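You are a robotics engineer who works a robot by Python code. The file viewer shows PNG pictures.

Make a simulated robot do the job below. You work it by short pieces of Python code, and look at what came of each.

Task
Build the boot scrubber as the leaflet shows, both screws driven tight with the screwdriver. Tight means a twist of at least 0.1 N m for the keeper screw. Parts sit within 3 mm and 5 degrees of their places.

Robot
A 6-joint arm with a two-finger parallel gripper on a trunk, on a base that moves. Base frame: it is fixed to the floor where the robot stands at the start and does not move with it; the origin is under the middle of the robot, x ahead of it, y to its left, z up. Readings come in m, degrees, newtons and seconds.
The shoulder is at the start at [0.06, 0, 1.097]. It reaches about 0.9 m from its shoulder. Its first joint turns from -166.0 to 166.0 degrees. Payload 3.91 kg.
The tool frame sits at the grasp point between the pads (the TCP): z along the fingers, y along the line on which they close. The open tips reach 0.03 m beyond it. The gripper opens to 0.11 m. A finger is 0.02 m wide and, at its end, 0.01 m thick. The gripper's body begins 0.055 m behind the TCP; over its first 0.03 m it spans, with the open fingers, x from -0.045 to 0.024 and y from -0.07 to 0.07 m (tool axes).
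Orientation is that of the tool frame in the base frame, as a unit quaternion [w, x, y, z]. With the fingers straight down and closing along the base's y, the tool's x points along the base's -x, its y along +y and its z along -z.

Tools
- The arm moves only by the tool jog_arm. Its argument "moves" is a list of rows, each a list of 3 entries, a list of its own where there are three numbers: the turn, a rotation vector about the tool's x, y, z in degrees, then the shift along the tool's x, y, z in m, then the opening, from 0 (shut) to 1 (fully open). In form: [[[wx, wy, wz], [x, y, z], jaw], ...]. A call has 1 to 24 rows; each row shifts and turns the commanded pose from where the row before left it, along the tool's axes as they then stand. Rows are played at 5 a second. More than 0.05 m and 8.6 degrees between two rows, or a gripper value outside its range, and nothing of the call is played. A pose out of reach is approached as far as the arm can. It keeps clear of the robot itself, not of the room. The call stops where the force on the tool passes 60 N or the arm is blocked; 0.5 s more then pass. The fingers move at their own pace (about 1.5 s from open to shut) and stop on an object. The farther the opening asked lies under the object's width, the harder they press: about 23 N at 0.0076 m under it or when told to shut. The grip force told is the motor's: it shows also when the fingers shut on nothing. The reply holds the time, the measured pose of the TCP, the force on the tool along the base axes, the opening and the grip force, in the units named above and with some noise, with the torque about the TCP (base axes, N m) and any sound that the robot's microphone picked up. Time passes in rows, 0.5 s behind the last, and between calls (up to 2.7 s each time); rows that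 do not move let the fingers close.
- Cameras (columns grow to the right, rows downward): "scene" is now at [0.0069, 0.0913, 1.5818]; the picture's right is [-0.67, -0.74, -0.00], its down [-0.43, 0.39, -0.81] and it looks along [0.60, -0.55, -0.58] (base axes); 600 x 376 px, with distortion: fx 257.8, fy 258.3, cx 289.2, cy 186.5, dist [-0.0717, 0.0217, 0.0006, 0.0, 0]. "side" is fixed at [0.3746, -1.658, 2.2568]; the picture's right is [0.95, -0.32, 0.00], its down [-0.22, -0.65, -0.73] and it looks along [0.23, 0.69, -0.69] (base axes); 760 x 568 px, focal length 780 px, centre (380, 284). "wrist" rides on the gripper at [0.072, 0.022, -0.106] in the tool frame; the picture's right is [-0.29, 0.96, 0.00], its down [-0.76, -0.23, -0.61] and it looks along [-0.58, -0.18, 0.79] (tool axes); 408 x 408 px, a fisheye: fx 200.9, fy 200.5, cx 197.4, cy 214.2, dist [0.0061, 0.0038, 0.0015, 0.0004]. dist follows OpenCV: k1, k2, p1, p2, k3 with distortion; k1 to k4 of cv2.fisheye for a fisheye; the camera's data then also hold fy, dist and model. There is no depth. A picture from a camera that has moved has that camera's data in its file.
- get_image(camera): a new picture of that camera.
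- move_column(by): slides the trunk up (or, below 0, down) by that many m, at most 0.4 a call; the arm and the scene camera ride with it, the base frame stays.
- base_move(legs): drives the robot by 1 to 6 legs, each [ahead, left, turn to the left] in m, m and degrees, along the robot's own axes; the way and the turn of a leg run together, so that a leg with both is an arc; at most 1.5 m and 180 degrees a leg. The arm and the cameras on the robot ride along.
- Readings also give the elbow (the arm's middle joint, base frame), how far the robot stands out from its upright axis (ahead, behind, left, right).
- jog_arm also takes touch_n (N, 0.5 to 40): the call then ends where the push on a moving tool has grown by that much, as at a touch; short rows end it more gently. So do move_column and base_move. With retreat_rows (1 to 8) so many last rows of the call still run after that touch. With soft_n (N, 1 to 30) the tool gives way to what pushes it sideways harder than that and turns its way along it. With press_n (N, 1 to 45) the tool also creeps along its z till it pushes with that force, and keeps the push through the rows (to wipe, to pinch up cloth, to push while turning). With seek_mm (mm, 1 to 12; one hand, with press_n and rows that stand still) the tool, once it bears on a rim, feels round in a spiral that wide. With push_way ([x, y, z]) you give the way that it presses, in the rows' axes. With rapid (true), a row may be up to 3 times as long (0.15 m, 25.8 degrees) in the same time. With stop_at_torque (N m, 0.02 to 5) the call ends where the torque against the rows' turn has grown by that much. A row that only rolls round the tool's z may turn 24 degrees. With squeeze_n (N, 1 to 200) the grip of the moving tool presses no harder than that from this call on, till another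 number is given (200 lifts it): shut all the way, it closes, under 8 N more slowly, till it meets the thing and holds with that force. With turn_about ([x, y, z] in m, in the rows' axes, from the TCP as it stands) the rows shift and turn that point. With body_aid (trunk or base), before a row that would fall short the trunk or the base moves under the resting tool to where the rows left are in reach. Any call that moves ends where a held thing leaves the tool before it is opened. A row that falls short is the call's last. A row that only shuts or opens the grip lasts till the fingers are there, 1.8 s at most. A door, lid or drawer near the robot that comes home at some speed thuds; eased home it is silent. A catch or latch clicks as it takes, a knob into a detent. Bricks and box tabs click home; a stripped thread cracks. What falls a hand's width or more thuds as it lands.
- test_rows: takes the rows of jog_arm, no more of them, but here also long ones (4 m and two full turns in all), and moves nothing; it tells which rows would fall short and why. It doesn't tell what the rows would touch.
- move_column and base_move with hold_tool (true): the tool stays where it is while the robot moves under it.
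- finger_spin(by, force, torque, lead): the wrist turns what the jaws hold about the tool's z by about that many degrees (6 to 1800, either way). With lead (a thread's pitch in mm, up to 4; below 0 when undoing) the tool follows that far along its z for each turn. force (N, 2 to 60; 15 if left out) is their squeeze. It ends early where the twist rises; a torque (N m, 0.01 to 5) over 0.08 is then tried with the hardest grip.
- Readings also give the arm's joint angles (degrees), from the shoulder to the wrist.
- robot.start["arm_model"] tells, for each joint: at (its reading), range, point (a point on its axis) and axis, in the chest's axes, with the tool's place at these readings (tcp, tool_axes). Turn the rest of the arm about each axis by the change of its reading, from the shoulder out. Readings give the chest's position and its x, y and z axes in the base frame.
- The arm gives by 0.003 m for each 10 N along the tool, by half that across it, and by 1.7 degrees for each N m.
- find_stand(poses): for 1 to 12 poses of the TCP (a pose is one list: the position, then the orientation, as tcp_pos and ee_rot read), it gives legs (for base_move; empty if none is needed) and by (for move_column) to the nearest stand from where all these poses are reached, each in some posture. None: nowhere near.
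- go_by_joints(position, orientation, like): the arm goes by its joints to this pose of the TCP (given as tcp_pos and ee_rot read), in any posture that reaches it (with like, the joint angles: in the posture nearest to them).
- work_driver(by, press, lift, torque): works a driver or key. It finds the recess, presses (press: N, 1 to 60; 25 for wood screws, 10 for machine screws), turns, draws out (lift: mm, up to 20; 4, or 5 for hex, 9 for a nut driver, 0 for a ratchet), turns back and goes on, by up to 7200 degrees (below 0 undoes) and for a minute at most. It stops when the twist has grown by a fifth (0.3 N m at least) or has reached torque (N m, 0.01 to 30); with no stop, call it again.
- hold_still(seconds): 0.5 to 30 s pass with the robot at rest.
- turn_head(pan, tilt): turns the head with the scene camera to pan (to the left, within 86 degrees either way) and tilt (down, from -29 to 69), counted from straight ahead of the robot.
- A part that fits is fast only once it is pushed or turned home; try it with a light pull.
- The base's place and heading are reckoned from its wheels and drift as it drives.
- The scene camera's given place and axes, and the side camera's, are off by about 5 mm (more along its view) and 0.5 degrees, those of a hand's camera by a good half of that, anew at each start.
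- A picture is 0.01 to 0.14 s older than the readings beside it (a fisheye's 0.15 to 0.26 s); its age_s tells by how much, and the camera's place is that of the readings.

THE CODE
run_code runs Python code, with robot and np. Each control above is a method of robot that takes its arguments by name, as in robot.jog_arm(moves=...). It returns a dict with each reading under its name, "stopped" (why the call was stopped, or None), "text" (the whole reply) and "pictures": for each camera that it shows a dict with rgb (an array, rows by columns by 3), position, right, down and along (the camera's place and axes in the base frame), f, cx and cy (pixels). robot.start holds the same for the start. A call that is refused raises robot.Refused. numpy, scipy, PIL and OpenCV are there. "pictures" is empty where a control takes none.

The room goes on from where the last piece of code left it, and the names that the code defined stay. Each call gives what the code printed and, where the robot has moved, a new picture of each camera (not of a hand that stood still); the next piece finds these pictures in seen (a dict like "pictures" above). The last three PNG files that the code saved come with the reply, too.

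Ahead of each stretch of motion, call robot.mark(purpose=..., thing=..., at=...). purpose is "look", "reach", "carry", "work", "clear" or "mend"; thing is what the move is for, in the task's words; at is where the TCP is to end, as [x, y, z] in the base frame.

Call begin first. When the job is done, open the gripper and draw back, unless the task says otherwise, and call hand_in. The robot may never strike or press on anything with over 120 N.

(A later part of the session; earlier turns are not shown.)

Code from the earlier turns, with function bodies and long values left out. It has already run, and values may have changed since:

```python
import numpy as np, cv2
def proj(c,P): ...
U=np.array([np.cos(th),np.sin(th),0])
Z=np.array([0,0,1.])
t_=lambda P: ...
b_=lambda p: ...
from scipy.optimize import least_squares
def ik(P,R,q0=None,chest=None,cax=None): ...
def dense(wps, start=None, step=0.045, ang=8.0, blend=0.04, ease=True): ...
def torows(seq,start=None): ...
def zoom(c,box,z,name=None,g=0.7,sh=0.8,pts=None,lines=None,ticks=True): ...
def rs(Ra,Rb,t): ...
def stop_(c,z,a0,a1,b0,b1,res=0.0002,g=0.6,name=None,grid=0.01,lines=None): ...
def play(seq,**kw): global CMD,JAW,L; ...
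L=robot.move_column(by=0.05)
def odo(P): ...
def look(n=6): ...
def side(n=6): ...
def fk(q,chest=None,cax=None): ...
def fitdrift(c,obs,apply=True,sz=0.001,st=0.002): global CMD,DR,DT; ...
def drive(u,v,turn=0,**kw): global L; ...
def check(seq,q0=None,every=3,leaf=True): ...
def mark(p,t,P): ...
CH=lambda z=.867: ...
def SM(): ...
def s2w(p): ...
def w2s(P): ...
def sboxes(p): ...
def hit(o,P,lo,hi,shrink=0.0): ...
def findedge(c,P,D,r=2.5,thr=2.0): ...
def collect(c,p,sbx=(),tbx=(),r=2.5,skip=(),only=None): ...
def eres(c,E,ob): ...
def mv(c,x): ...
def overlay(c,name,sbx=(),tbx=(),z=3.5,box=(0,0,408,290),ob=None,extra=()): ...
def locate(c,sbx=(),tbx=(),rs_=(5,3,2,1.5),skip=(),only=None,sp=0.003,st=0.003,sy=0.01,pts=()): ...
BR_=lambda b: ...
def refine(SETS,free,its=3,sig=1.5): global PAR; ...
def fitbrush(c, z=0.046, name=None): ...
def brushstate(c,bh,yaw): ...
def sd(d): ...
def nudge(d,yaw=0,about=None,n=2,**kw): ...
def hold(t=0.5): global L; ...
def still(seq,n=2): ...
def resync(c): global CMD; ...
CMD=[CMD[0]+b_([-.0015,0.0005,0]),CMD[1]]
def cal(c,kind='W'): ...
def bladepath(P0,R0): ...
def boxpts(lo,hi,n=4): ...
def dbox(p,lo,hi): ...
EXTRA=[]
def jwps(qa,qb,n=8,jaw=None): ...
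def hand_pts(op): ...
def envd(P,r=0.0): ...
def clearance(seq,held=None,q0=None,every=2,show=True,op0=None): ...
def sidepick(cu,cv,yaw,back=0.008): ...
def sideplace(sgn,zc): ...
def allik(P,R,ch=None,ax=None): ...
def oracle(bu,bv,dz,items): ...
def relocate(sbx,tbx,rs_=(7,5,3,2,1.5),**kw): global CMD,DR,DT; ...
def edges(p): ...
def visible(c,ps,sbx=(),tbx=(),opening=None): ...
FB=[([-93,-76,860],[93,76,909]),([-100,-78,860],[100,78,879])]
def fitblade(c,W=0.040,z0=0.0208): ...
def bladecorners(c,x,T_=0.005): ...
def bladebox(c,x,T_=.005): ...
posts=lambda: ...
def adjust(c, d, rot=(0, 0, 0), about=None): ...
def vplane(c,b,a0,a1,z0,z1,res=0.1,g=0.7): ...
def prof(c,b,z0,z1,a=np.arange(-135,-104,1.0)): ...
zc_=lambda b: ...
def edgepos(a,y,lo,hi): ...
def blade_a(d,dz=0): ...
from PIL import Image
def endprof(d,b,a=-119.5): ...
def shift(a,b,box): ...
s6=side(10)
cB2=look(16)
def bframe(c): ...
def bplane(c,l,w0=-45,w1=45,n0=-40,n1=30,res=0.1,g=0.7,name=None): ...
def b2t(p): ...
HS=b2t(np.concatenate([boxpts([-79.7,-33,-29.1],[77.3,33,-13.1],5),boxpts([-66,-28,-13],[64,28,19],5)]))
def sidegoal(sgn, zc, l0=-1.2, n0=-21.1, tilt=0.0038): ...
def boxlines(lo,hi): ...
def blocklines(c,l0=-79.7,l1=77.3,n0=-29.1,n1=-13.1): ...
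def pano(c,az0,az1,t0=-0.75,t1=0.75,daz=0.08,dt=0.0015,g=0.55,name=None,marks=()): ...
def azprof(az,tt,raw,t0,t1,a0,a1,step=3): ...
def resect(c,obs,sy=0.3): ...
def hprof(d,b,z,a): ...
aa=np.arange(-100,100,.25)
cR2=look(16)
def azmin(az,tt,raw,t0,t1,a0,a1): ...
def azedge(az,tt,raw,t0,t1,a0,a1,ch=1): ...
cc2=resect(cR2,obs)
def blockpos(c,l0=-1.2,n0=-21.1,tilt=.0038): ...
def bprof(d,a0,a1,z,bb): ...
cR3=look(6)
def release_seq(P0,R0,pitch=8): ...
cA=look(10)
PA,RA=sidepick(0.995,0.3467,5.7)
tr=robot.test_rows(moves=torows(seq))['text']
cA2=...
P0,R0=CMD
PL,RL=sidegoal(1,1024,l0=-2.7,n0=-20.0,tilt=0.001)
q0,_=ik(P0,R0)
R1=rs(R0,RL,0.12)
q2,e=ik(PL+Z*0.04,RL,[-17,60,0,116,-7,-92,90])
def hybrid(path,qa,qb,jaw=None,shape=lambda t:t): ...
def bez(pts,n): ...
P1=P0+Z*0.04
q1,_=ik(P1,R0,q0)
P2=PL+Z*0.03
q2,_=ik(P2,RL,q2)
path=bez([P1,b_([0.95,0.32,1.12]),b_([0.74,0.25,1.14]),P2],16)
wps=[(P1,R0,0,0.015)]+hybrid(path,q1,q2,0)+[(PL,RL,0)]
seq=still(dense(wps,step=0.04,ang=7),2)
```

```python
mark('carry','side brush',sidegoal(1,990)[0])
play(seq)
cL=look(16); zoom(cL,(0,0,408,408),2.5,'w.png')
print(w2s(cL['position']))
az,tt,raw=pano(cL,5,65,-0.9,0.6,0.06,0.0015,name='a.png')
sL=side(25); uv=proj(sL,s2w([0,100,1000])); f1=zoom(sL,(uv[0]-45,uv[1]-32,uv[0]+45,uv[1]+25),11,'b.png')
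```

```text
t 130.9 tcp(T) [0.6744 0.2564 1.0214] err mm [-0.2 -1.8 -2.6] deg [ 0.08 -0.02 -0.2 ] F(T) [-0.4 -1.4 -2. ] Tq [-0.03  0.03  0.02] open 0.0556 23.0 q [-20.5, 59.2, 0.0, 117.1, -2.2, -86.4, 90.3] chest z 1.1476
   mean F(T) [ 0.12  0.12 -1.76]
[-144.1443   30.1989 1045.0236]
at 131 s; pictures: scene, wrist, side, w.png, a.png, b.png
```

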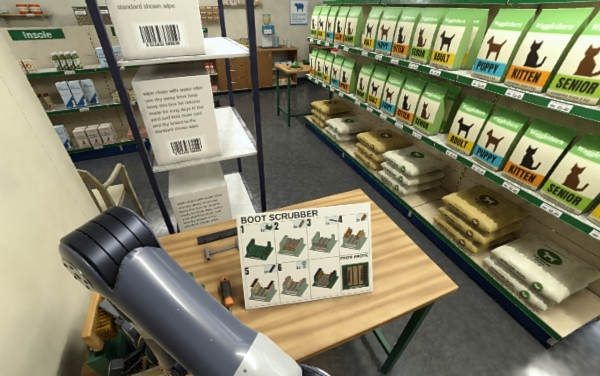

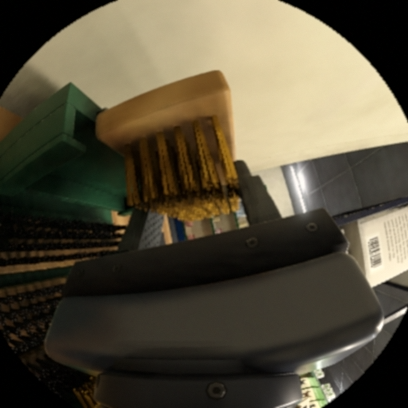

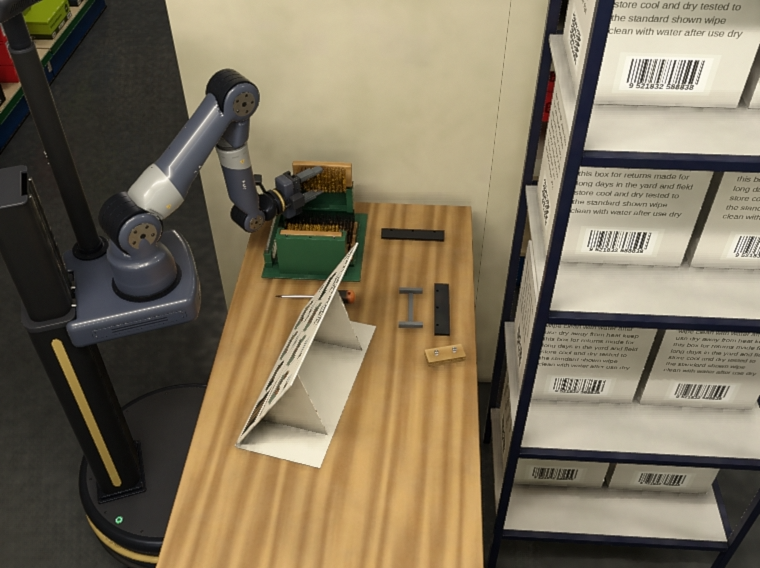

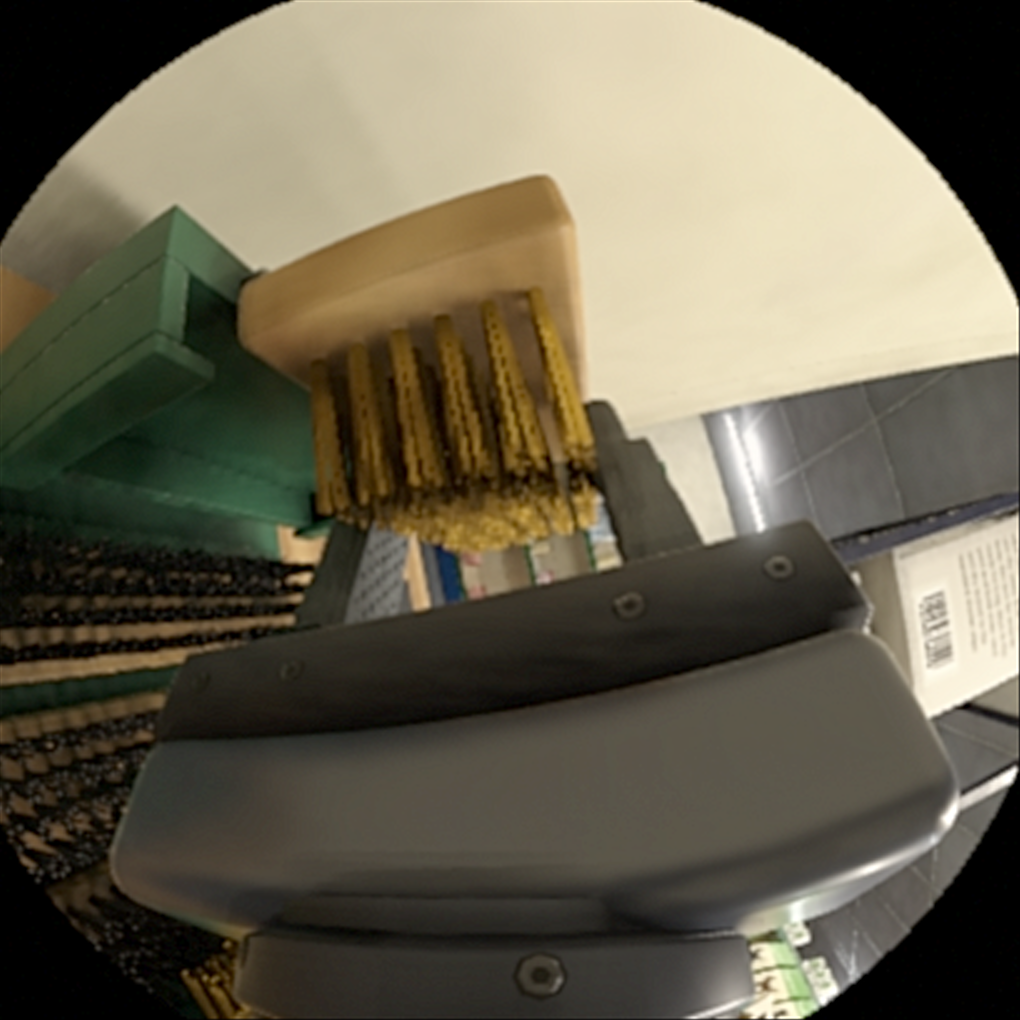

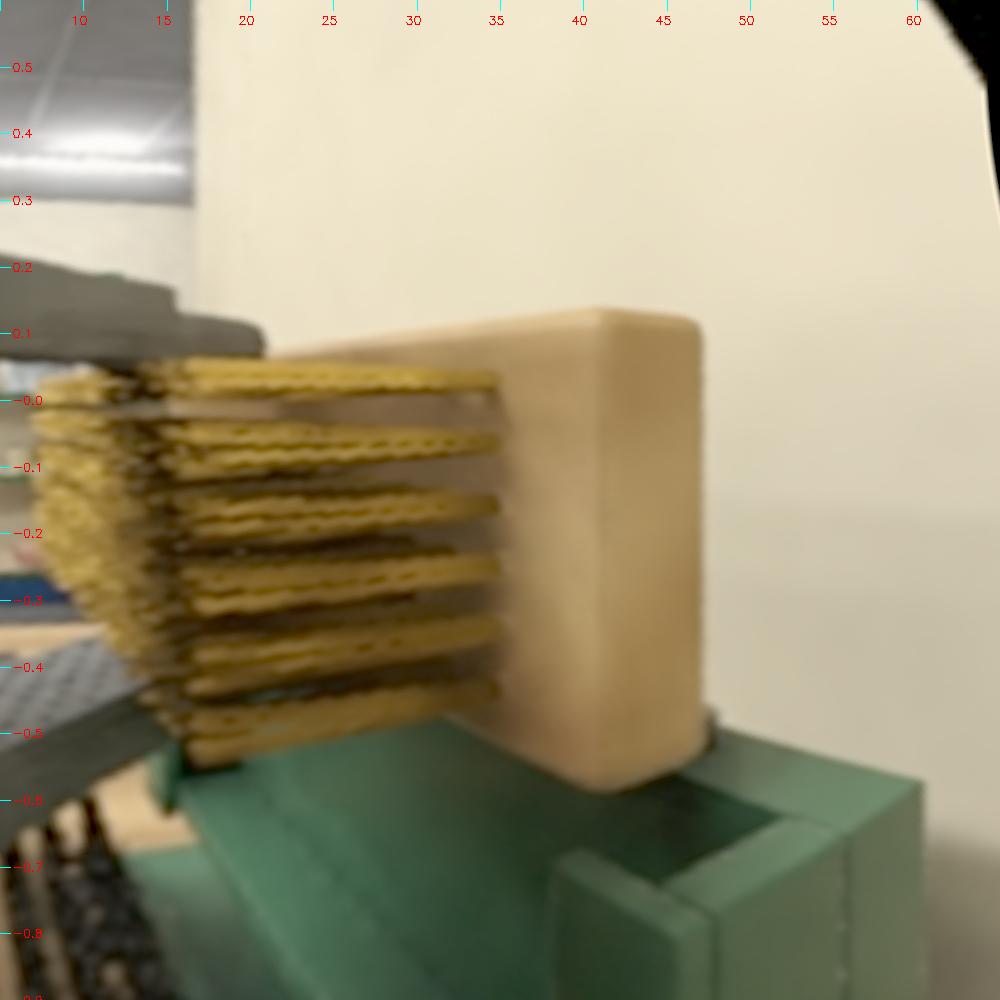

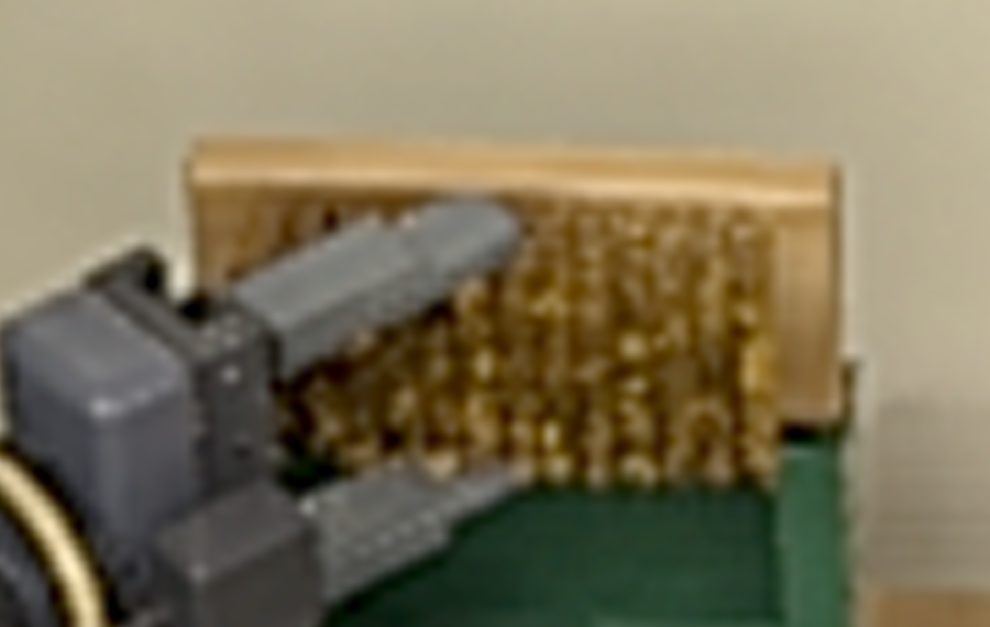

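```python
az,tt,raw=pano(cL,5,65,-1.4,0.1,0.06,0.0015,name='a.png')
def show(az,tt,raw,t0,t1,a0,a1,step=3):
    m=(tt>=t0)&(tt<=t1); k=(az>=a0)&(az<=a1); o=raw[m][:,k].mean(0)
    print(' '.join('%.2f:%.0f'%(x,y) for x,y in zip(az[k][::step],o[::step,1])))
show(az,tt,raw,-1.0,-.7,59,62); show(az,tt,raw,-1.1,-.75,54.5,57); show(az,tt,raw,-1.2,-.85,44,49.5); show(az,tt,raw,-1.1,-.8,36.5,40); show(az,tt,raw,-.6,-.55,12.5,16)
hb=[(b2t([-82,-34,-30]),b2t([80,34,22]))]
o=hprof(sL,93,np.arange(1030,1050,2),aa); print('block front',edgepos(aa,o[:,2],-84,-68)); o=hprof(sL,105,np.arange(1010,1045,2),aa); print('block back',edgepos(aa,o[:,2],72,88))
o=hprof(sL,90,np.arange(930,975,2),aa); print('wall back end',edgepos(aa,o[:,0],82,94)); o=hprof(sL,85,np.arange(930,975,2),aa); print('lip end',edgepos(aa,o[:,1],64,76))
print('in hand',shift(cA2,cL,(128,112,228,165)))
```

```text
59.06:52 59.24:52 59.42:52 59.60:52 59.78:52 59.96:52 60.14:53 60.32:53 60.50:53 60.68:52 60.86:51 61.04:50 61.22:50 61.40:51 61.58:51 61.76:52 61.94:52
54.56:45 54.74:45 54.92:46 55.10:46 55.28:45 55.46:43 55.64:41 55.82:40 56.00:41 56.18:43 56.36:46 56.54:47 56.72:48 56.90:48
44.06:19 44.24:20 44.42:20 44.60:21 44.78:21 44.96:22 45.14:23 45.32:25 45.50:28 45.68:32 45.86:35 46.04:37 46.22:39 46.40:39 46.58:40 46.76:40 46.94:40 47.12:39 47.30:38 47.48:36 47.66:32 47.84:31 48.02:31 48.20:34 48.38:37 48.56:39 48.74:40 48.92:41 49.10:41 49.28:41 49.46:41
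36.56:16 36.74:16 36.92:16 37.10:16 37.28:16 37.46:17 37.64:17 37.82:18 38.00:19 38.18:19 38.36:19 38.54:18 38.72:18 38.90:17 39.08:17 39.26:17 39.44:17 39.62:17 39.80:17 39.98:17
12.56:116 12.74:120 12.92:124 13.10:126 13.28:126 13.46:121 13.64:111 13.82:97 14.00:83 14.18:73 14.36:66 14.54:59 14.72:49 14.90:39 15.08:29 15.26:23 15.44:21 15.62:21 15.80:21 15.98:22
block front -70.09
block back 86.92
wall back end 87.67
lip end 70.87
in hand (array([-1.2 , -4.39], dtype=float32), 0.715)
at 131 s; pictures: a.png
```

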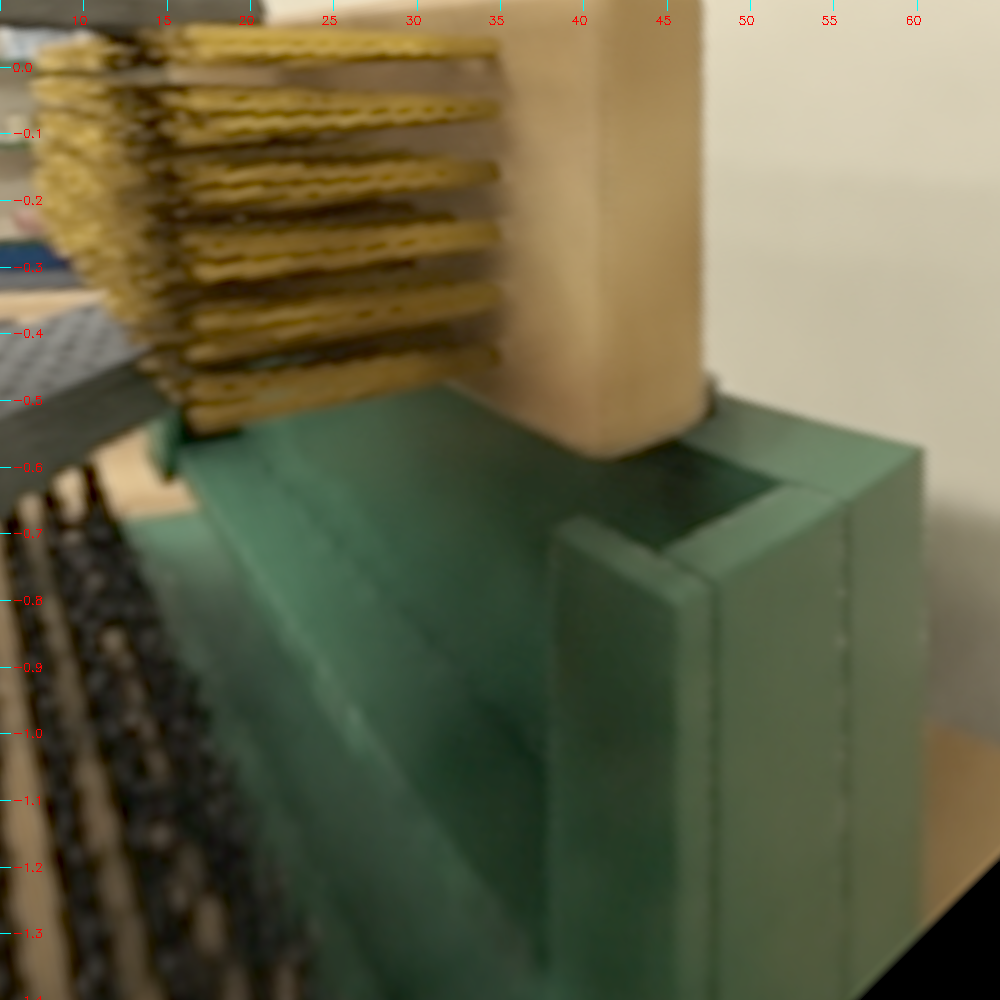

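```python
print(azedge(az,tt,raw,-.68,-.6,58,63))
obs=[(-86.7,124.0,60.45),(-87,108.2,55.8),(-87,89.35,47.92),(-86.7,85.4,45.65),(-70.5,85.3,38.1),(86.7,85.2,13.95)]
cc=resect(cL,obs)
def blockpos(c,l0,n0,tilt=0):
    for l in (-78.5,0,78.5): print('  block centre line',l,w2s(c['P']+c['R']@b2t([l0+l,33,n0+tilt*l])).round(2),w2s(c['P']+c['R']@b2t([l0+l,-33,n0+tilt*l])).round(2))
blockpos(cc,-2.7,-19.0)
c3=locate(cc,FB,hb,rs_=(3,2,1.5),only=['woL','wiL','waLf','aiLf','loLf','liLf','lvLf','wvLf','wqL','c1','c2'],sp=0.002,st=0.004,sy=0.004)
blockpos(c3,-2.7,-19.0)
overlay(c3,'a.png',FB,hb,z=5,box=(0,60,220,290),extra=blocklines(c3,-81.2,75.8,-27,-11))
Image.fromarray(np.vstack([bplane(cA2,-79.5,n1=5),bplane(cL,-79.5,n1=5)])).save('b.png')
```

```text
60.44
cam shift a,b, yaw [ 3.87  1.13 -0.46] sd [0.46 0.6  0.18] res deg [-0.03 -0.07 -0.02  0.07  0.08 -0.14]
  block centre line -78.5 [ -72.37   96.82 1057.51] [-72.44  96.89 991.51]
  block centre line 0 [   6.12   96.21 1057.43] [  6.05  96.28 991.43]
  block centre line 78.5 [  84.62   95.59 1057.36] [ 84.55  95.67 991.36]
tool shift mm [-0.19  0.19 -1.79] rot [-0.02  0.    0.18] n 55 med px 0.12
  block centre line -78.5 [ -72.69   96.83 1055.72] [-72.76  96.88 989.72]
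  block centre line 0 [   5.81   96.47 1055.63] [  5.74  96.52 989.63]
  block centre line 78.5 [  84.31   96.1  1055.55] [ 84.23  96.15 989.55]
at 131 s; pictures: a.png, b.png
```

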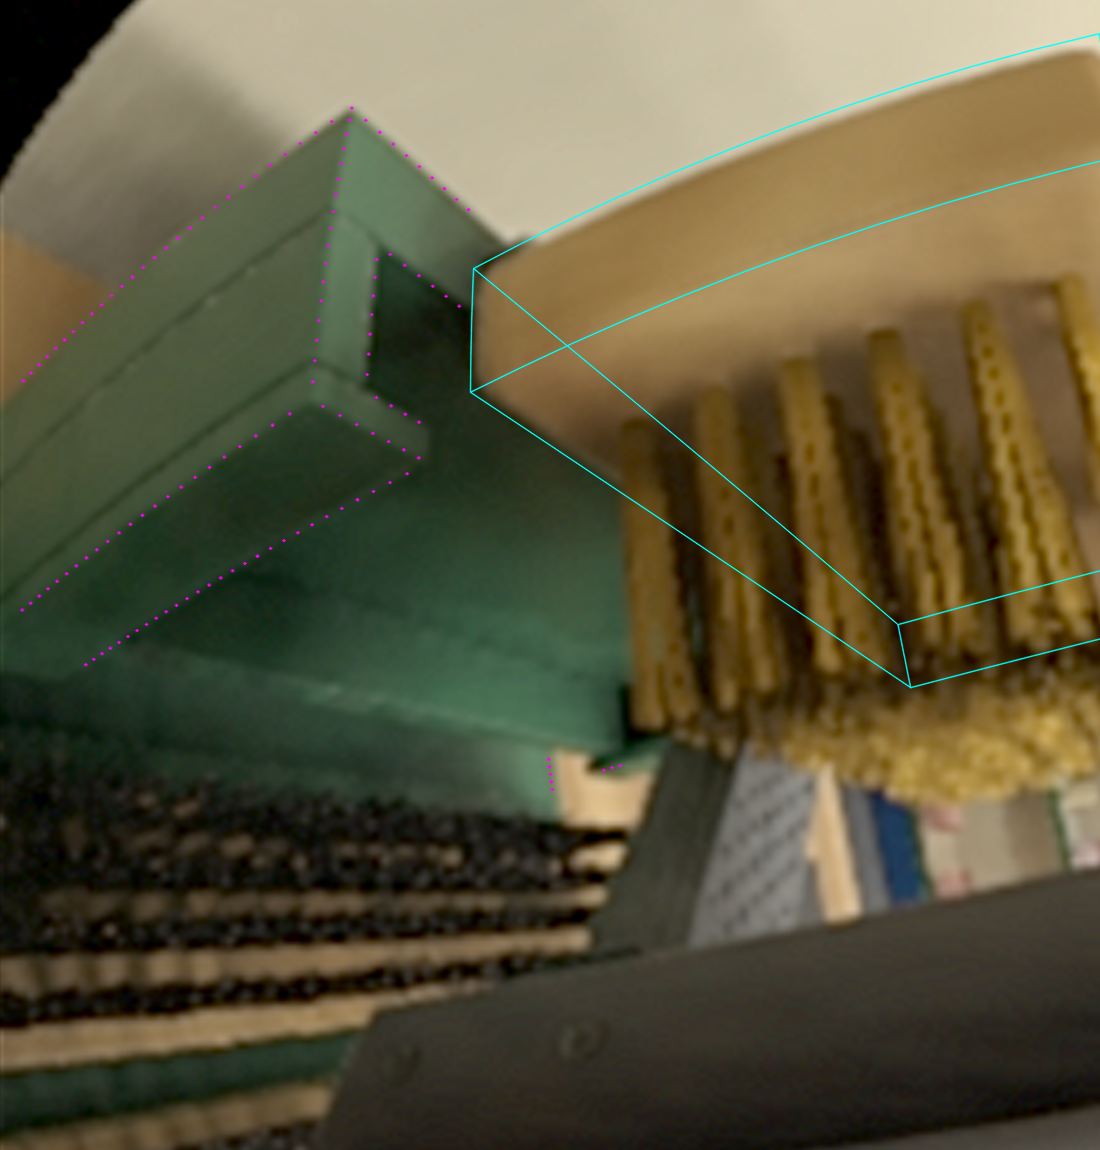

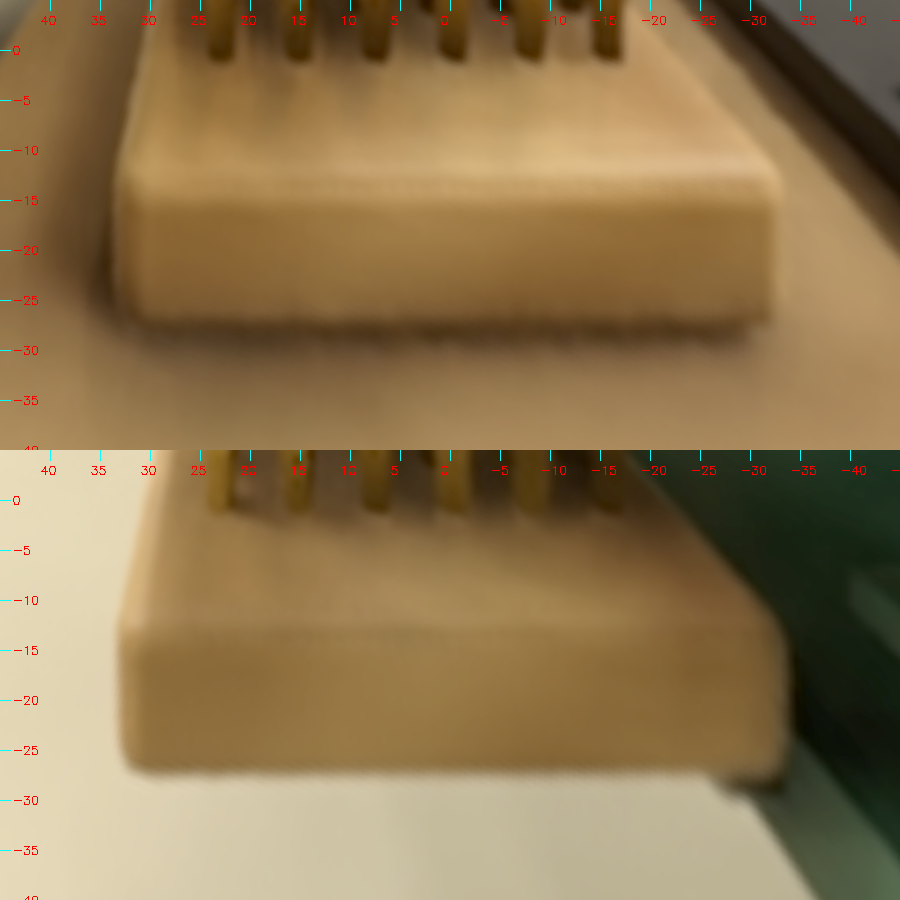

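```python
print(w2s(cR3['position']))
az,tt,raw=pano(cR3,-65,-5,-0.7,0.8,0.06,0.0015,name='a.png')
vals=[azedge(az,tt,raw,-.3,0,-60,-55),azmin(az,tt,raw,-.3,0,-55,-50),azmin(az,tt,raw,-.3,0,-47,-43.8),azedge(az,tt,raw,-.3,0,-43.5,-41),azedge(az,tt,raw,-.3,0,-38,-33)]
print(vals); show(az,tt,raw,-.27,-.2,-16,-11); show(az,tt,raw,-.3,0,-46,-41)
az2,tt2,raw2=pano(cR2,-65,-5,-0.7,0.8,0.06,0.0015)
for t in (0.0,0.2,0.45): print('block outer edge az',t,azedge(az2,tt2,raw2,t-.03,t+.03,-49,-46,2),azedge(az,tt,raw,t-.03,t+.03,-49,-46,2))
azL,ttL,rawL=pano(cL,5,65,-0.9,0.6,0.06,0.0015)
for t in (0.05,-0.2,-0.42): print('A block outer edge az',t,azedge(azL,ttL,rawL,t-.03,t+.03,46,49,2))
```

```text
[-150.8789  -31.1072  971.6788]
[np.float64(-57.92), np.float64(-53.3), np.float64(-45.5), np.float64(-43.28), np.float64(-36.32)]
-15.98:1 -15.80:2 -15.62:4 -15.44:6 -15.26:8 -15.08:10 -14.90:16 -14.72:27 -14.54:40 -14.36:52 -14.18:59 -14.00:64 -13.82:71 -13.64:81 -13.46:90 -13.28:96 -13.10:100 -12.92:103 -12.74:107 -12.56:113 -12.38:122 -12.20:133 -12.02:140 -11.84:144 -11.66:145 -11.48:145 -11.30:146 -11.12:147
-45.98:38 -45.80:32 -45.62:25 -45.44:25 -45.26:33 -45.08:41 -44.90:44 -44.72:44 -44.54:43 -44.36:43 -44.18:43 -44.00:42 -43.82:39 -43.64:35 -43.46:30 -43.28:26 -43.10:24 -42.92:23 -42.74:23 -42.56:23 -42.38:22 -42.20:22 -42.02:22 -41.84:22 -41.66:22 -41.48:22 -41.30:22 -41.12:22
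block outer edge az 0.0 -47.66 -46.16
block outer edge az 0.2 -47.6 -47.48
block outer edge az 0.45 -48.02 -47.84
A block outer edge az 0.05 47.18
A block outer edge az -0.2 47.12
A block outer edge az -0.42 47.12
at 131 s; pictures: a.png
```

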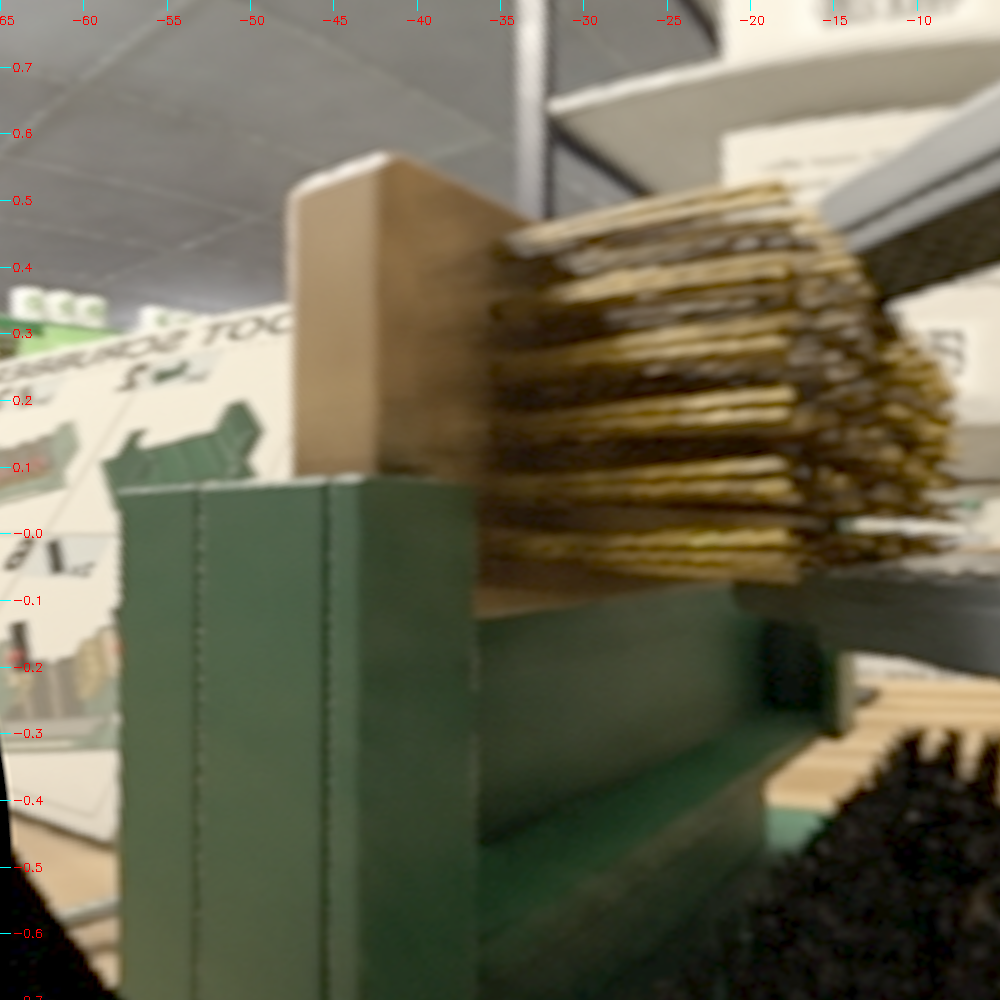

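```python
obs=[(-86.7,-124.0,-57.92),(-87,-108.2,-53.3),(-87,-89.35,-45.5),(-86.7,-85.4,-43.45),(-70.5,-85.3,-36.32),(86.7,-85.2,-13.3)]
c4=resect(cR3,obs); blockpos(c4,-1.2,-21.1,0.0038); print(w2s(c4['position']))
print(w2s(cc2['position']),w2s(cc['position']),w2s(c3['position']))
```

```text
cam shift a,b, yaw [ 5.69  1.14 -0.11] sd [0.5  0.63 0.18] res deg [-0.09  0.05  0.02  0.09 -0.11  0.01]
  block centre line -78.5 [-76.63 -98.69 959.  ] [ -76.62  -98.87 1025.  ]
  block centre line 0 [  1.87 -98.76 958.98] [   1.88  -98.94 1024.98]
  block centre line 78.5 [ 80.37 -98.83 958.97] [  80.38  -99.01 1024.97]
[-145.1851  -29.9713  971.6788]
[-146.8671  -29.9166  990.9772] [-140.2792   31.3276 1045.0236] [-140.3863   31.1259 1043.2561]
at 131 s; pictures: none, as the robot has not moved
```

```python
bb=np.arange(90,140,.25)
for a0,a1 in [(-62,-45),(-40,-20),(-15,10),(15,35),(40,55),(62,80)]:
    o=bprof(sL,a0,a1,1056,bb); e1=edgepos(bb,o[:,2],98,114)
    o=bprof(s6,a0-6,a1-6,982,bb); e2=edgepos(bb,o[:,0],118,132)
    print(a0,a1,'block top far edge',e1,' wall top far edge',e2)
```

```text
-62 -45 block top far edge 106.63  wall top far edge 124.43
-40 -20 block top far edge 107.66  wall top far edge 123.71
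-15 10 block top far edge 104.61  wall top far edge 124.15
15 35 block top far edge 101.95  wall top far edge 124.2
40 55 block top far edge 104.28  wall top far edge 123.47
62 80 block top far edge 103.39  wall top far edge 124.26
at 131 s; pictures: none, as the robot has not moved
```

```python
ctr=c3['P']+c3['R']@b2t([-2.7,0,-19.0])
P1,R1=adjust(c3,(-6.5,1.1,-2),(0,0,0.3),ctr)
print('final centre z',w2s(ctr)[2]-2-30.5)
seq=[(P1+sd((2,-0.3,1)),R1,0),(P1,R1,0),(P1+sd((0,0,-2)),R1,0)]+[(P1+sd((0,0,-d)),R1,0) for d in (5,9,15,23,30.5)]
off=CMD[0]-c3['P']
clearance([(p-off,r,j) for p,r,j in seq[-1:]+release_seq(seq[-1][0],R1)],op0=0.056,every=1)
tr=robot.test_rows(moves=torows(seq+release_seq(seq[-1][0],R1)))['text']; print(tr)
```

```text
final centre z 990.1334634844263
0 [0.674 0.258 0.99 ] [-20.  65. 115.  -3. -90.  90.] e0 {'scr': 3}
1 [0.674 0.258 0.99 ] [-20.  65. 115.  -3. -90.  90.] e0 {'scr': 3}
2 [0.674 0.258 0.99 ] [-20.  65. 115.  -3. -90.  90.] e0 {'scr': 3}
3 [0.674 0.258 0.989] [-20.  65. 115.  -3. -88.  90.] e0 {'scr': 3}
4 [0.674 0.258 0.988] [-20.  64. 115.  -3. -86.  90.] e0 {'scr': 2}
5 [0.674 0.258 0.987] [-20.  62. 116.  -3. -82.  90.] e0 {'scr': 5}
6 [0.674 0.258 0.986] [-20.  61. 116.  -3. -79.  90.] e0 {'scr': 4}
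7 [0.668 0.252 0.987] [-20.  61. 118.  -3. -80.  90.] e0 {'scr': 4}
8 [0.661 0.245 0.988] [-20.  60. 119.  -3. -82.  90.] e0 {'scr': 0}
9 [0.653 0.237 0.99 ] [-20.  60. 121.  -3. -84.  90.] e0 {'scr': 0}
10 [0.643 0.227 0.992] [-20.  60. 124.  -3. -86.  90.] e0 {'scr': 0}
worst {'scr': 0, 'tab': 60, 'wall': 157, 'leaf': 212, 'chest': 73}
every row is in reach
at 131 s; pictures: scene, wrist, side
```

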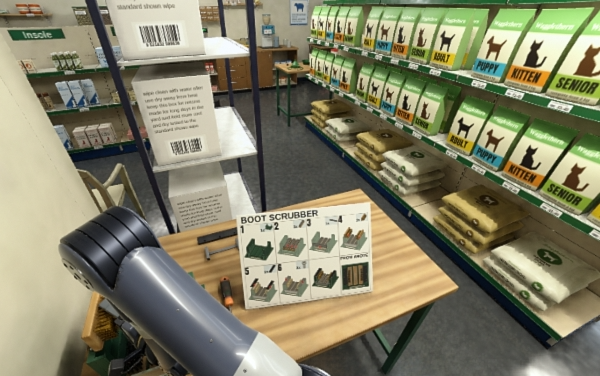

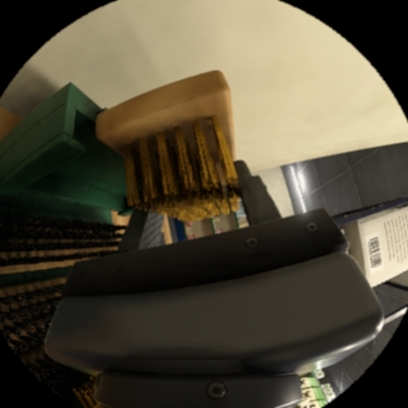

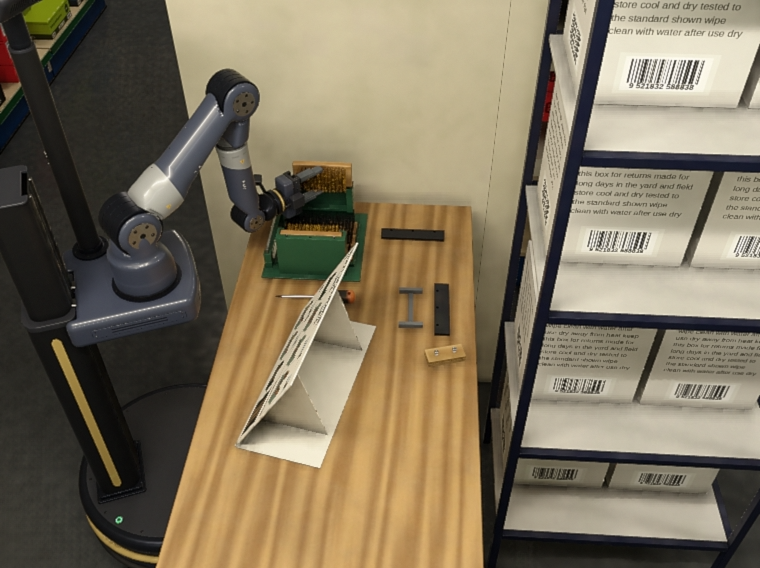

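```python
EXTRA[-1]=([-68,-91,919],[68,-58,978]); EXTRA.append(([-79,-107,914],[79,-90,982]))
play(seq,touch_n=4)
```

```text
t 132.7 tcp(T) [0.666  0.2575 1.0127] err mm [-2.4 -1.7  0. ] deg [ 0.32 -0.48 -0.43] F(T) [ 1.3 -2.3 -2.1] Tq [-0.18  0.01  0.01] open 0.0556 23.0 q [-21.5, 61.2, 0.0, 117.2, -1.5, -88.9, 90.1] chest z 1.1476
   >> ["stopped in row 6: the force on the tool changed by as much as was asked; the commanded pose now lies on the row's line, as far along as the tool got"]
at 133 s; pictures: scene, wrist, side
```

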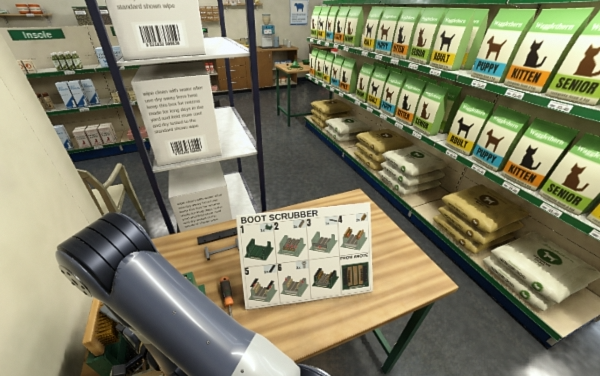

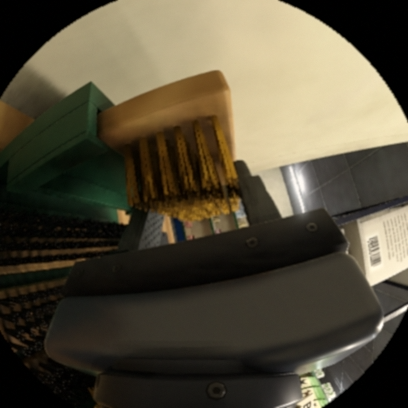

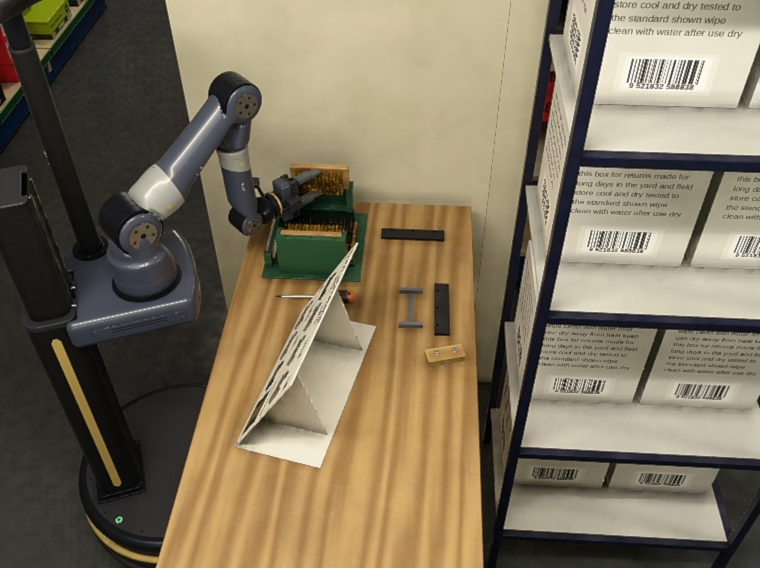

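```python
cL2=look(16); sL2=side(20)
c5=locate(mv(cL2,np.r_[c3['position']-cL['position'],0,0,-0.005]),FB,hb,rs_=(4,3,2,1.5),only=['woL','wiL','waLf','aiLf','loLf','liLf','lvLf','wvLf','wqL','c1','c2'],sp=0.002,st=0.004,sy=0.004)
blockpos(c5,-2.7,-19.0)
overlay(c5,'a.png',FB,hb,z=8,box=(30,60,170,200))
o=hprof(sL2,93,np.arange(1022,1042,2),aa); print('block front',edgepos(aa,o[:,2],-86,-70)); o=hprof(sL2,105,np.arange(1002,1037,2),aa); print('block back',edgepos(aa,o[:,2],72,88))
uv=proj(sL2,s2w([0,100,1000])); f1=zoom(sL2,(uv[0]-45,uv[1]-32,uv[0]+45,uv[1]+25),11,'b.png')
Image.fromarray(np.vstack([bplane(cL,-79.5,n1=5),bplane(cL2,-79.5,n1=5)])).save('c.png')
```

```text
tool shift mm [-0.39  1.34  1.63] rot [-0.11  0.05  0.1 ] n 57 med px 0.16
  block centre line -78.5 [ -80.17   96.43 1046.84] [-79.94  96.75 980.84]
  block centre line 0 [  -1.66   96.4  1047.1 ] [ -1.44  96.72 981.11]
  block centre line 78.5 [  76.84   96.37 1047.37] [ 77.06  96.69 981.37]
block front -77.88
block back 79.24
at 133 s; pictures: a.png, b.png, c.png
```

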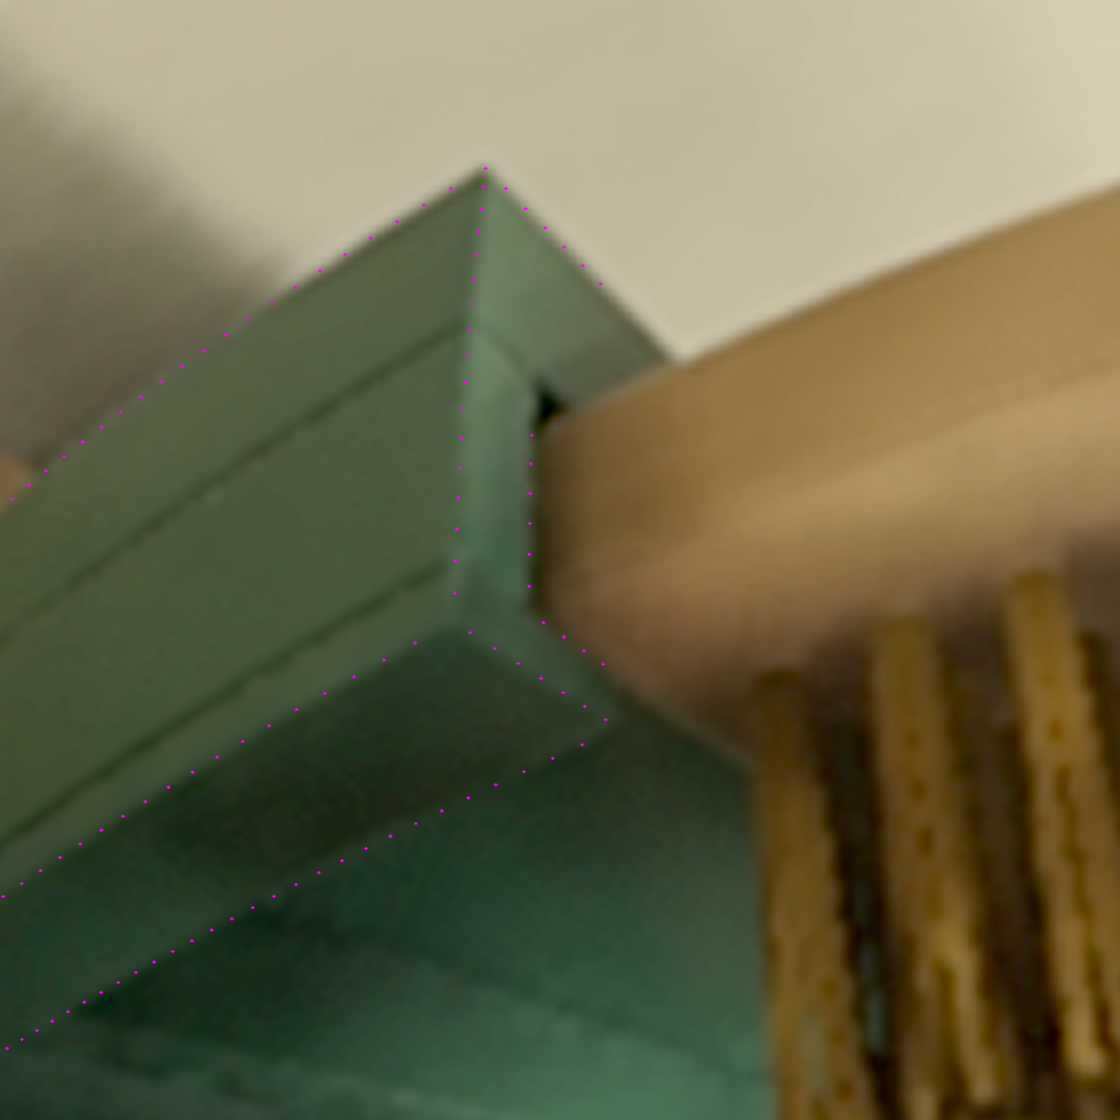

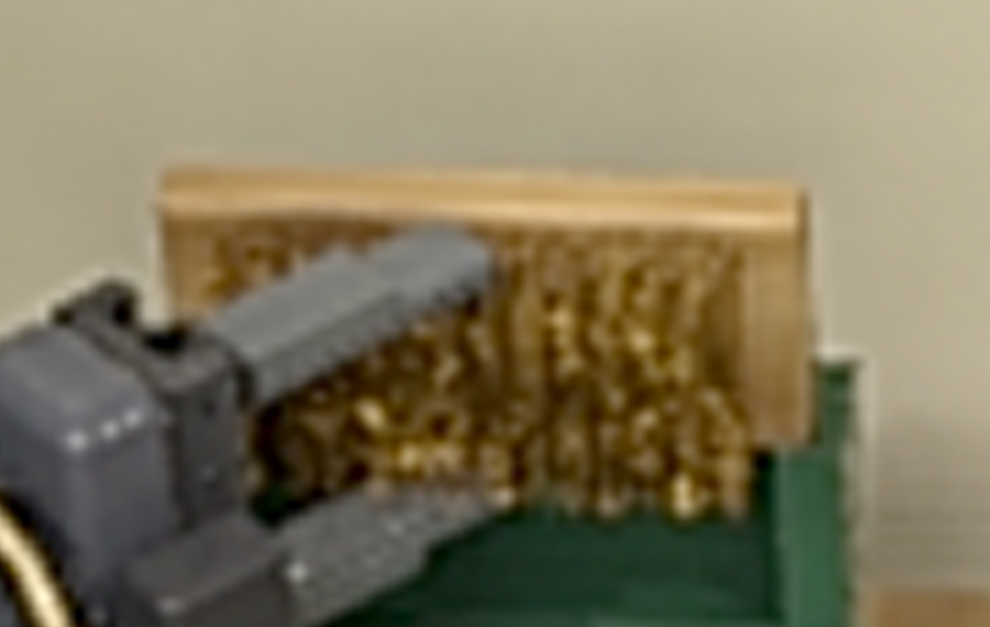

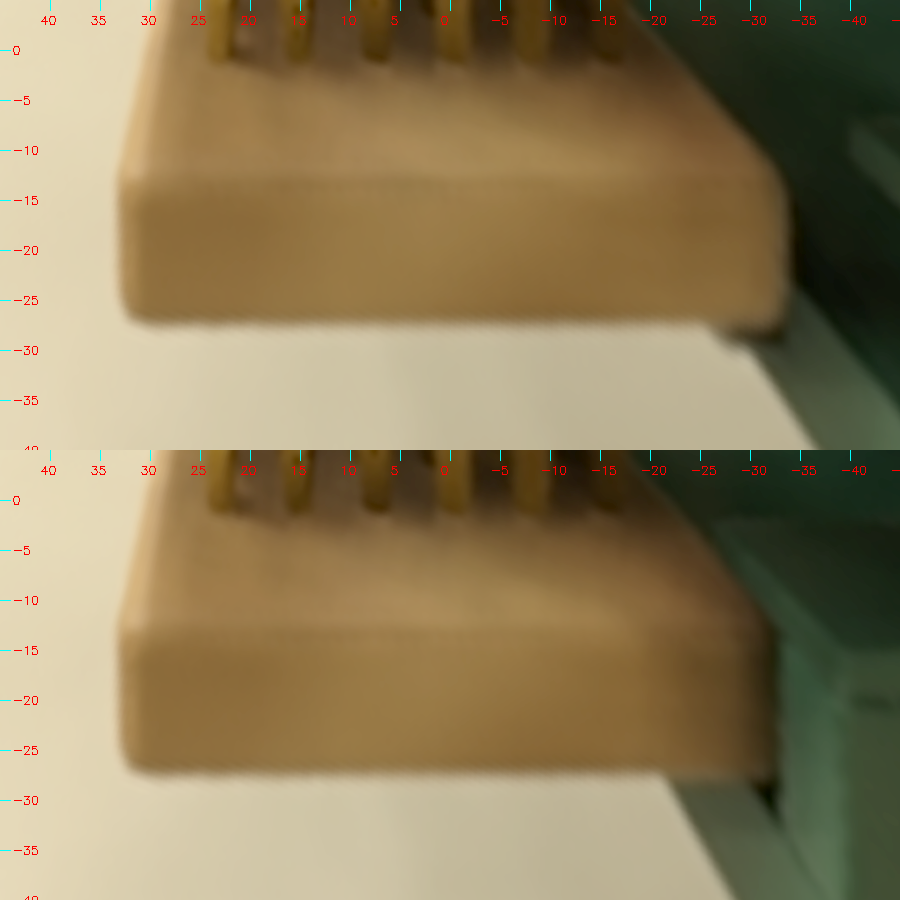

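```python
hold(0.5); print(L['text'])
az,tt,raw=pano(cL2,25,65,-0.9,-0.2,0.04,0.0007,name='a.png',g=0.5)
stop_(c5,0.982,-0.095,-0.05,0.078,0.128,0.00005,name='b.png')
```

```text
t 133.2 tcp(T) [0.6668 0.2579 1.0145] err mm [-1.5 -1.3  1.8] deg [ 0.27 -0.3  -0.39] F(T) [-0.2 -2.8  0.7] Tq [-0.04  0.15  0.15] open 0.0556 23.5 q [-21.6, 61.0, 0.0, 117.2, -1.4, -88.7, 90.1] chest z 1.1477
   mean F(T) [ 0.33 -2.19 -0.33]
time_s: 133.2
tcp_pos: [0.7162, -0.0105, 1.0145]
ee_rot: [0.393, 0.39, 0.587, 0.591]
contact_force: [-1.2, -2.5, 0.7]
mean force: [-0.51, -2.16, -0.33]
wrist_torque: [0.02, 0.15, 0.15]
opening: 0.0556
gripper_force: 23.5
joint angles: [-21.6, 61.0, 0.0, 117.2, -1.4, -88.7, 90.1]
elbow: [0.5474, -0.0848, 1.3492]
trunk travel left (down, up): [-0.587, 0.003]
robot x, y, heading: [0.1979, -0.1961, 0.0]
stands out: [0.545, 0.296, 0.296, 0.296]
chest position: [0.2034, -0.1941, 1.1477]
chest axes: [[1.0, -0.0015, -0.0007], [0.0015, 1.0, -0.0006], [0.0007, 0.0006, 1.0]]
head pan, tilt: [-42.4, 35.7]
at 133 s; pictures: scene, wrist, side, a.png, b.png
```

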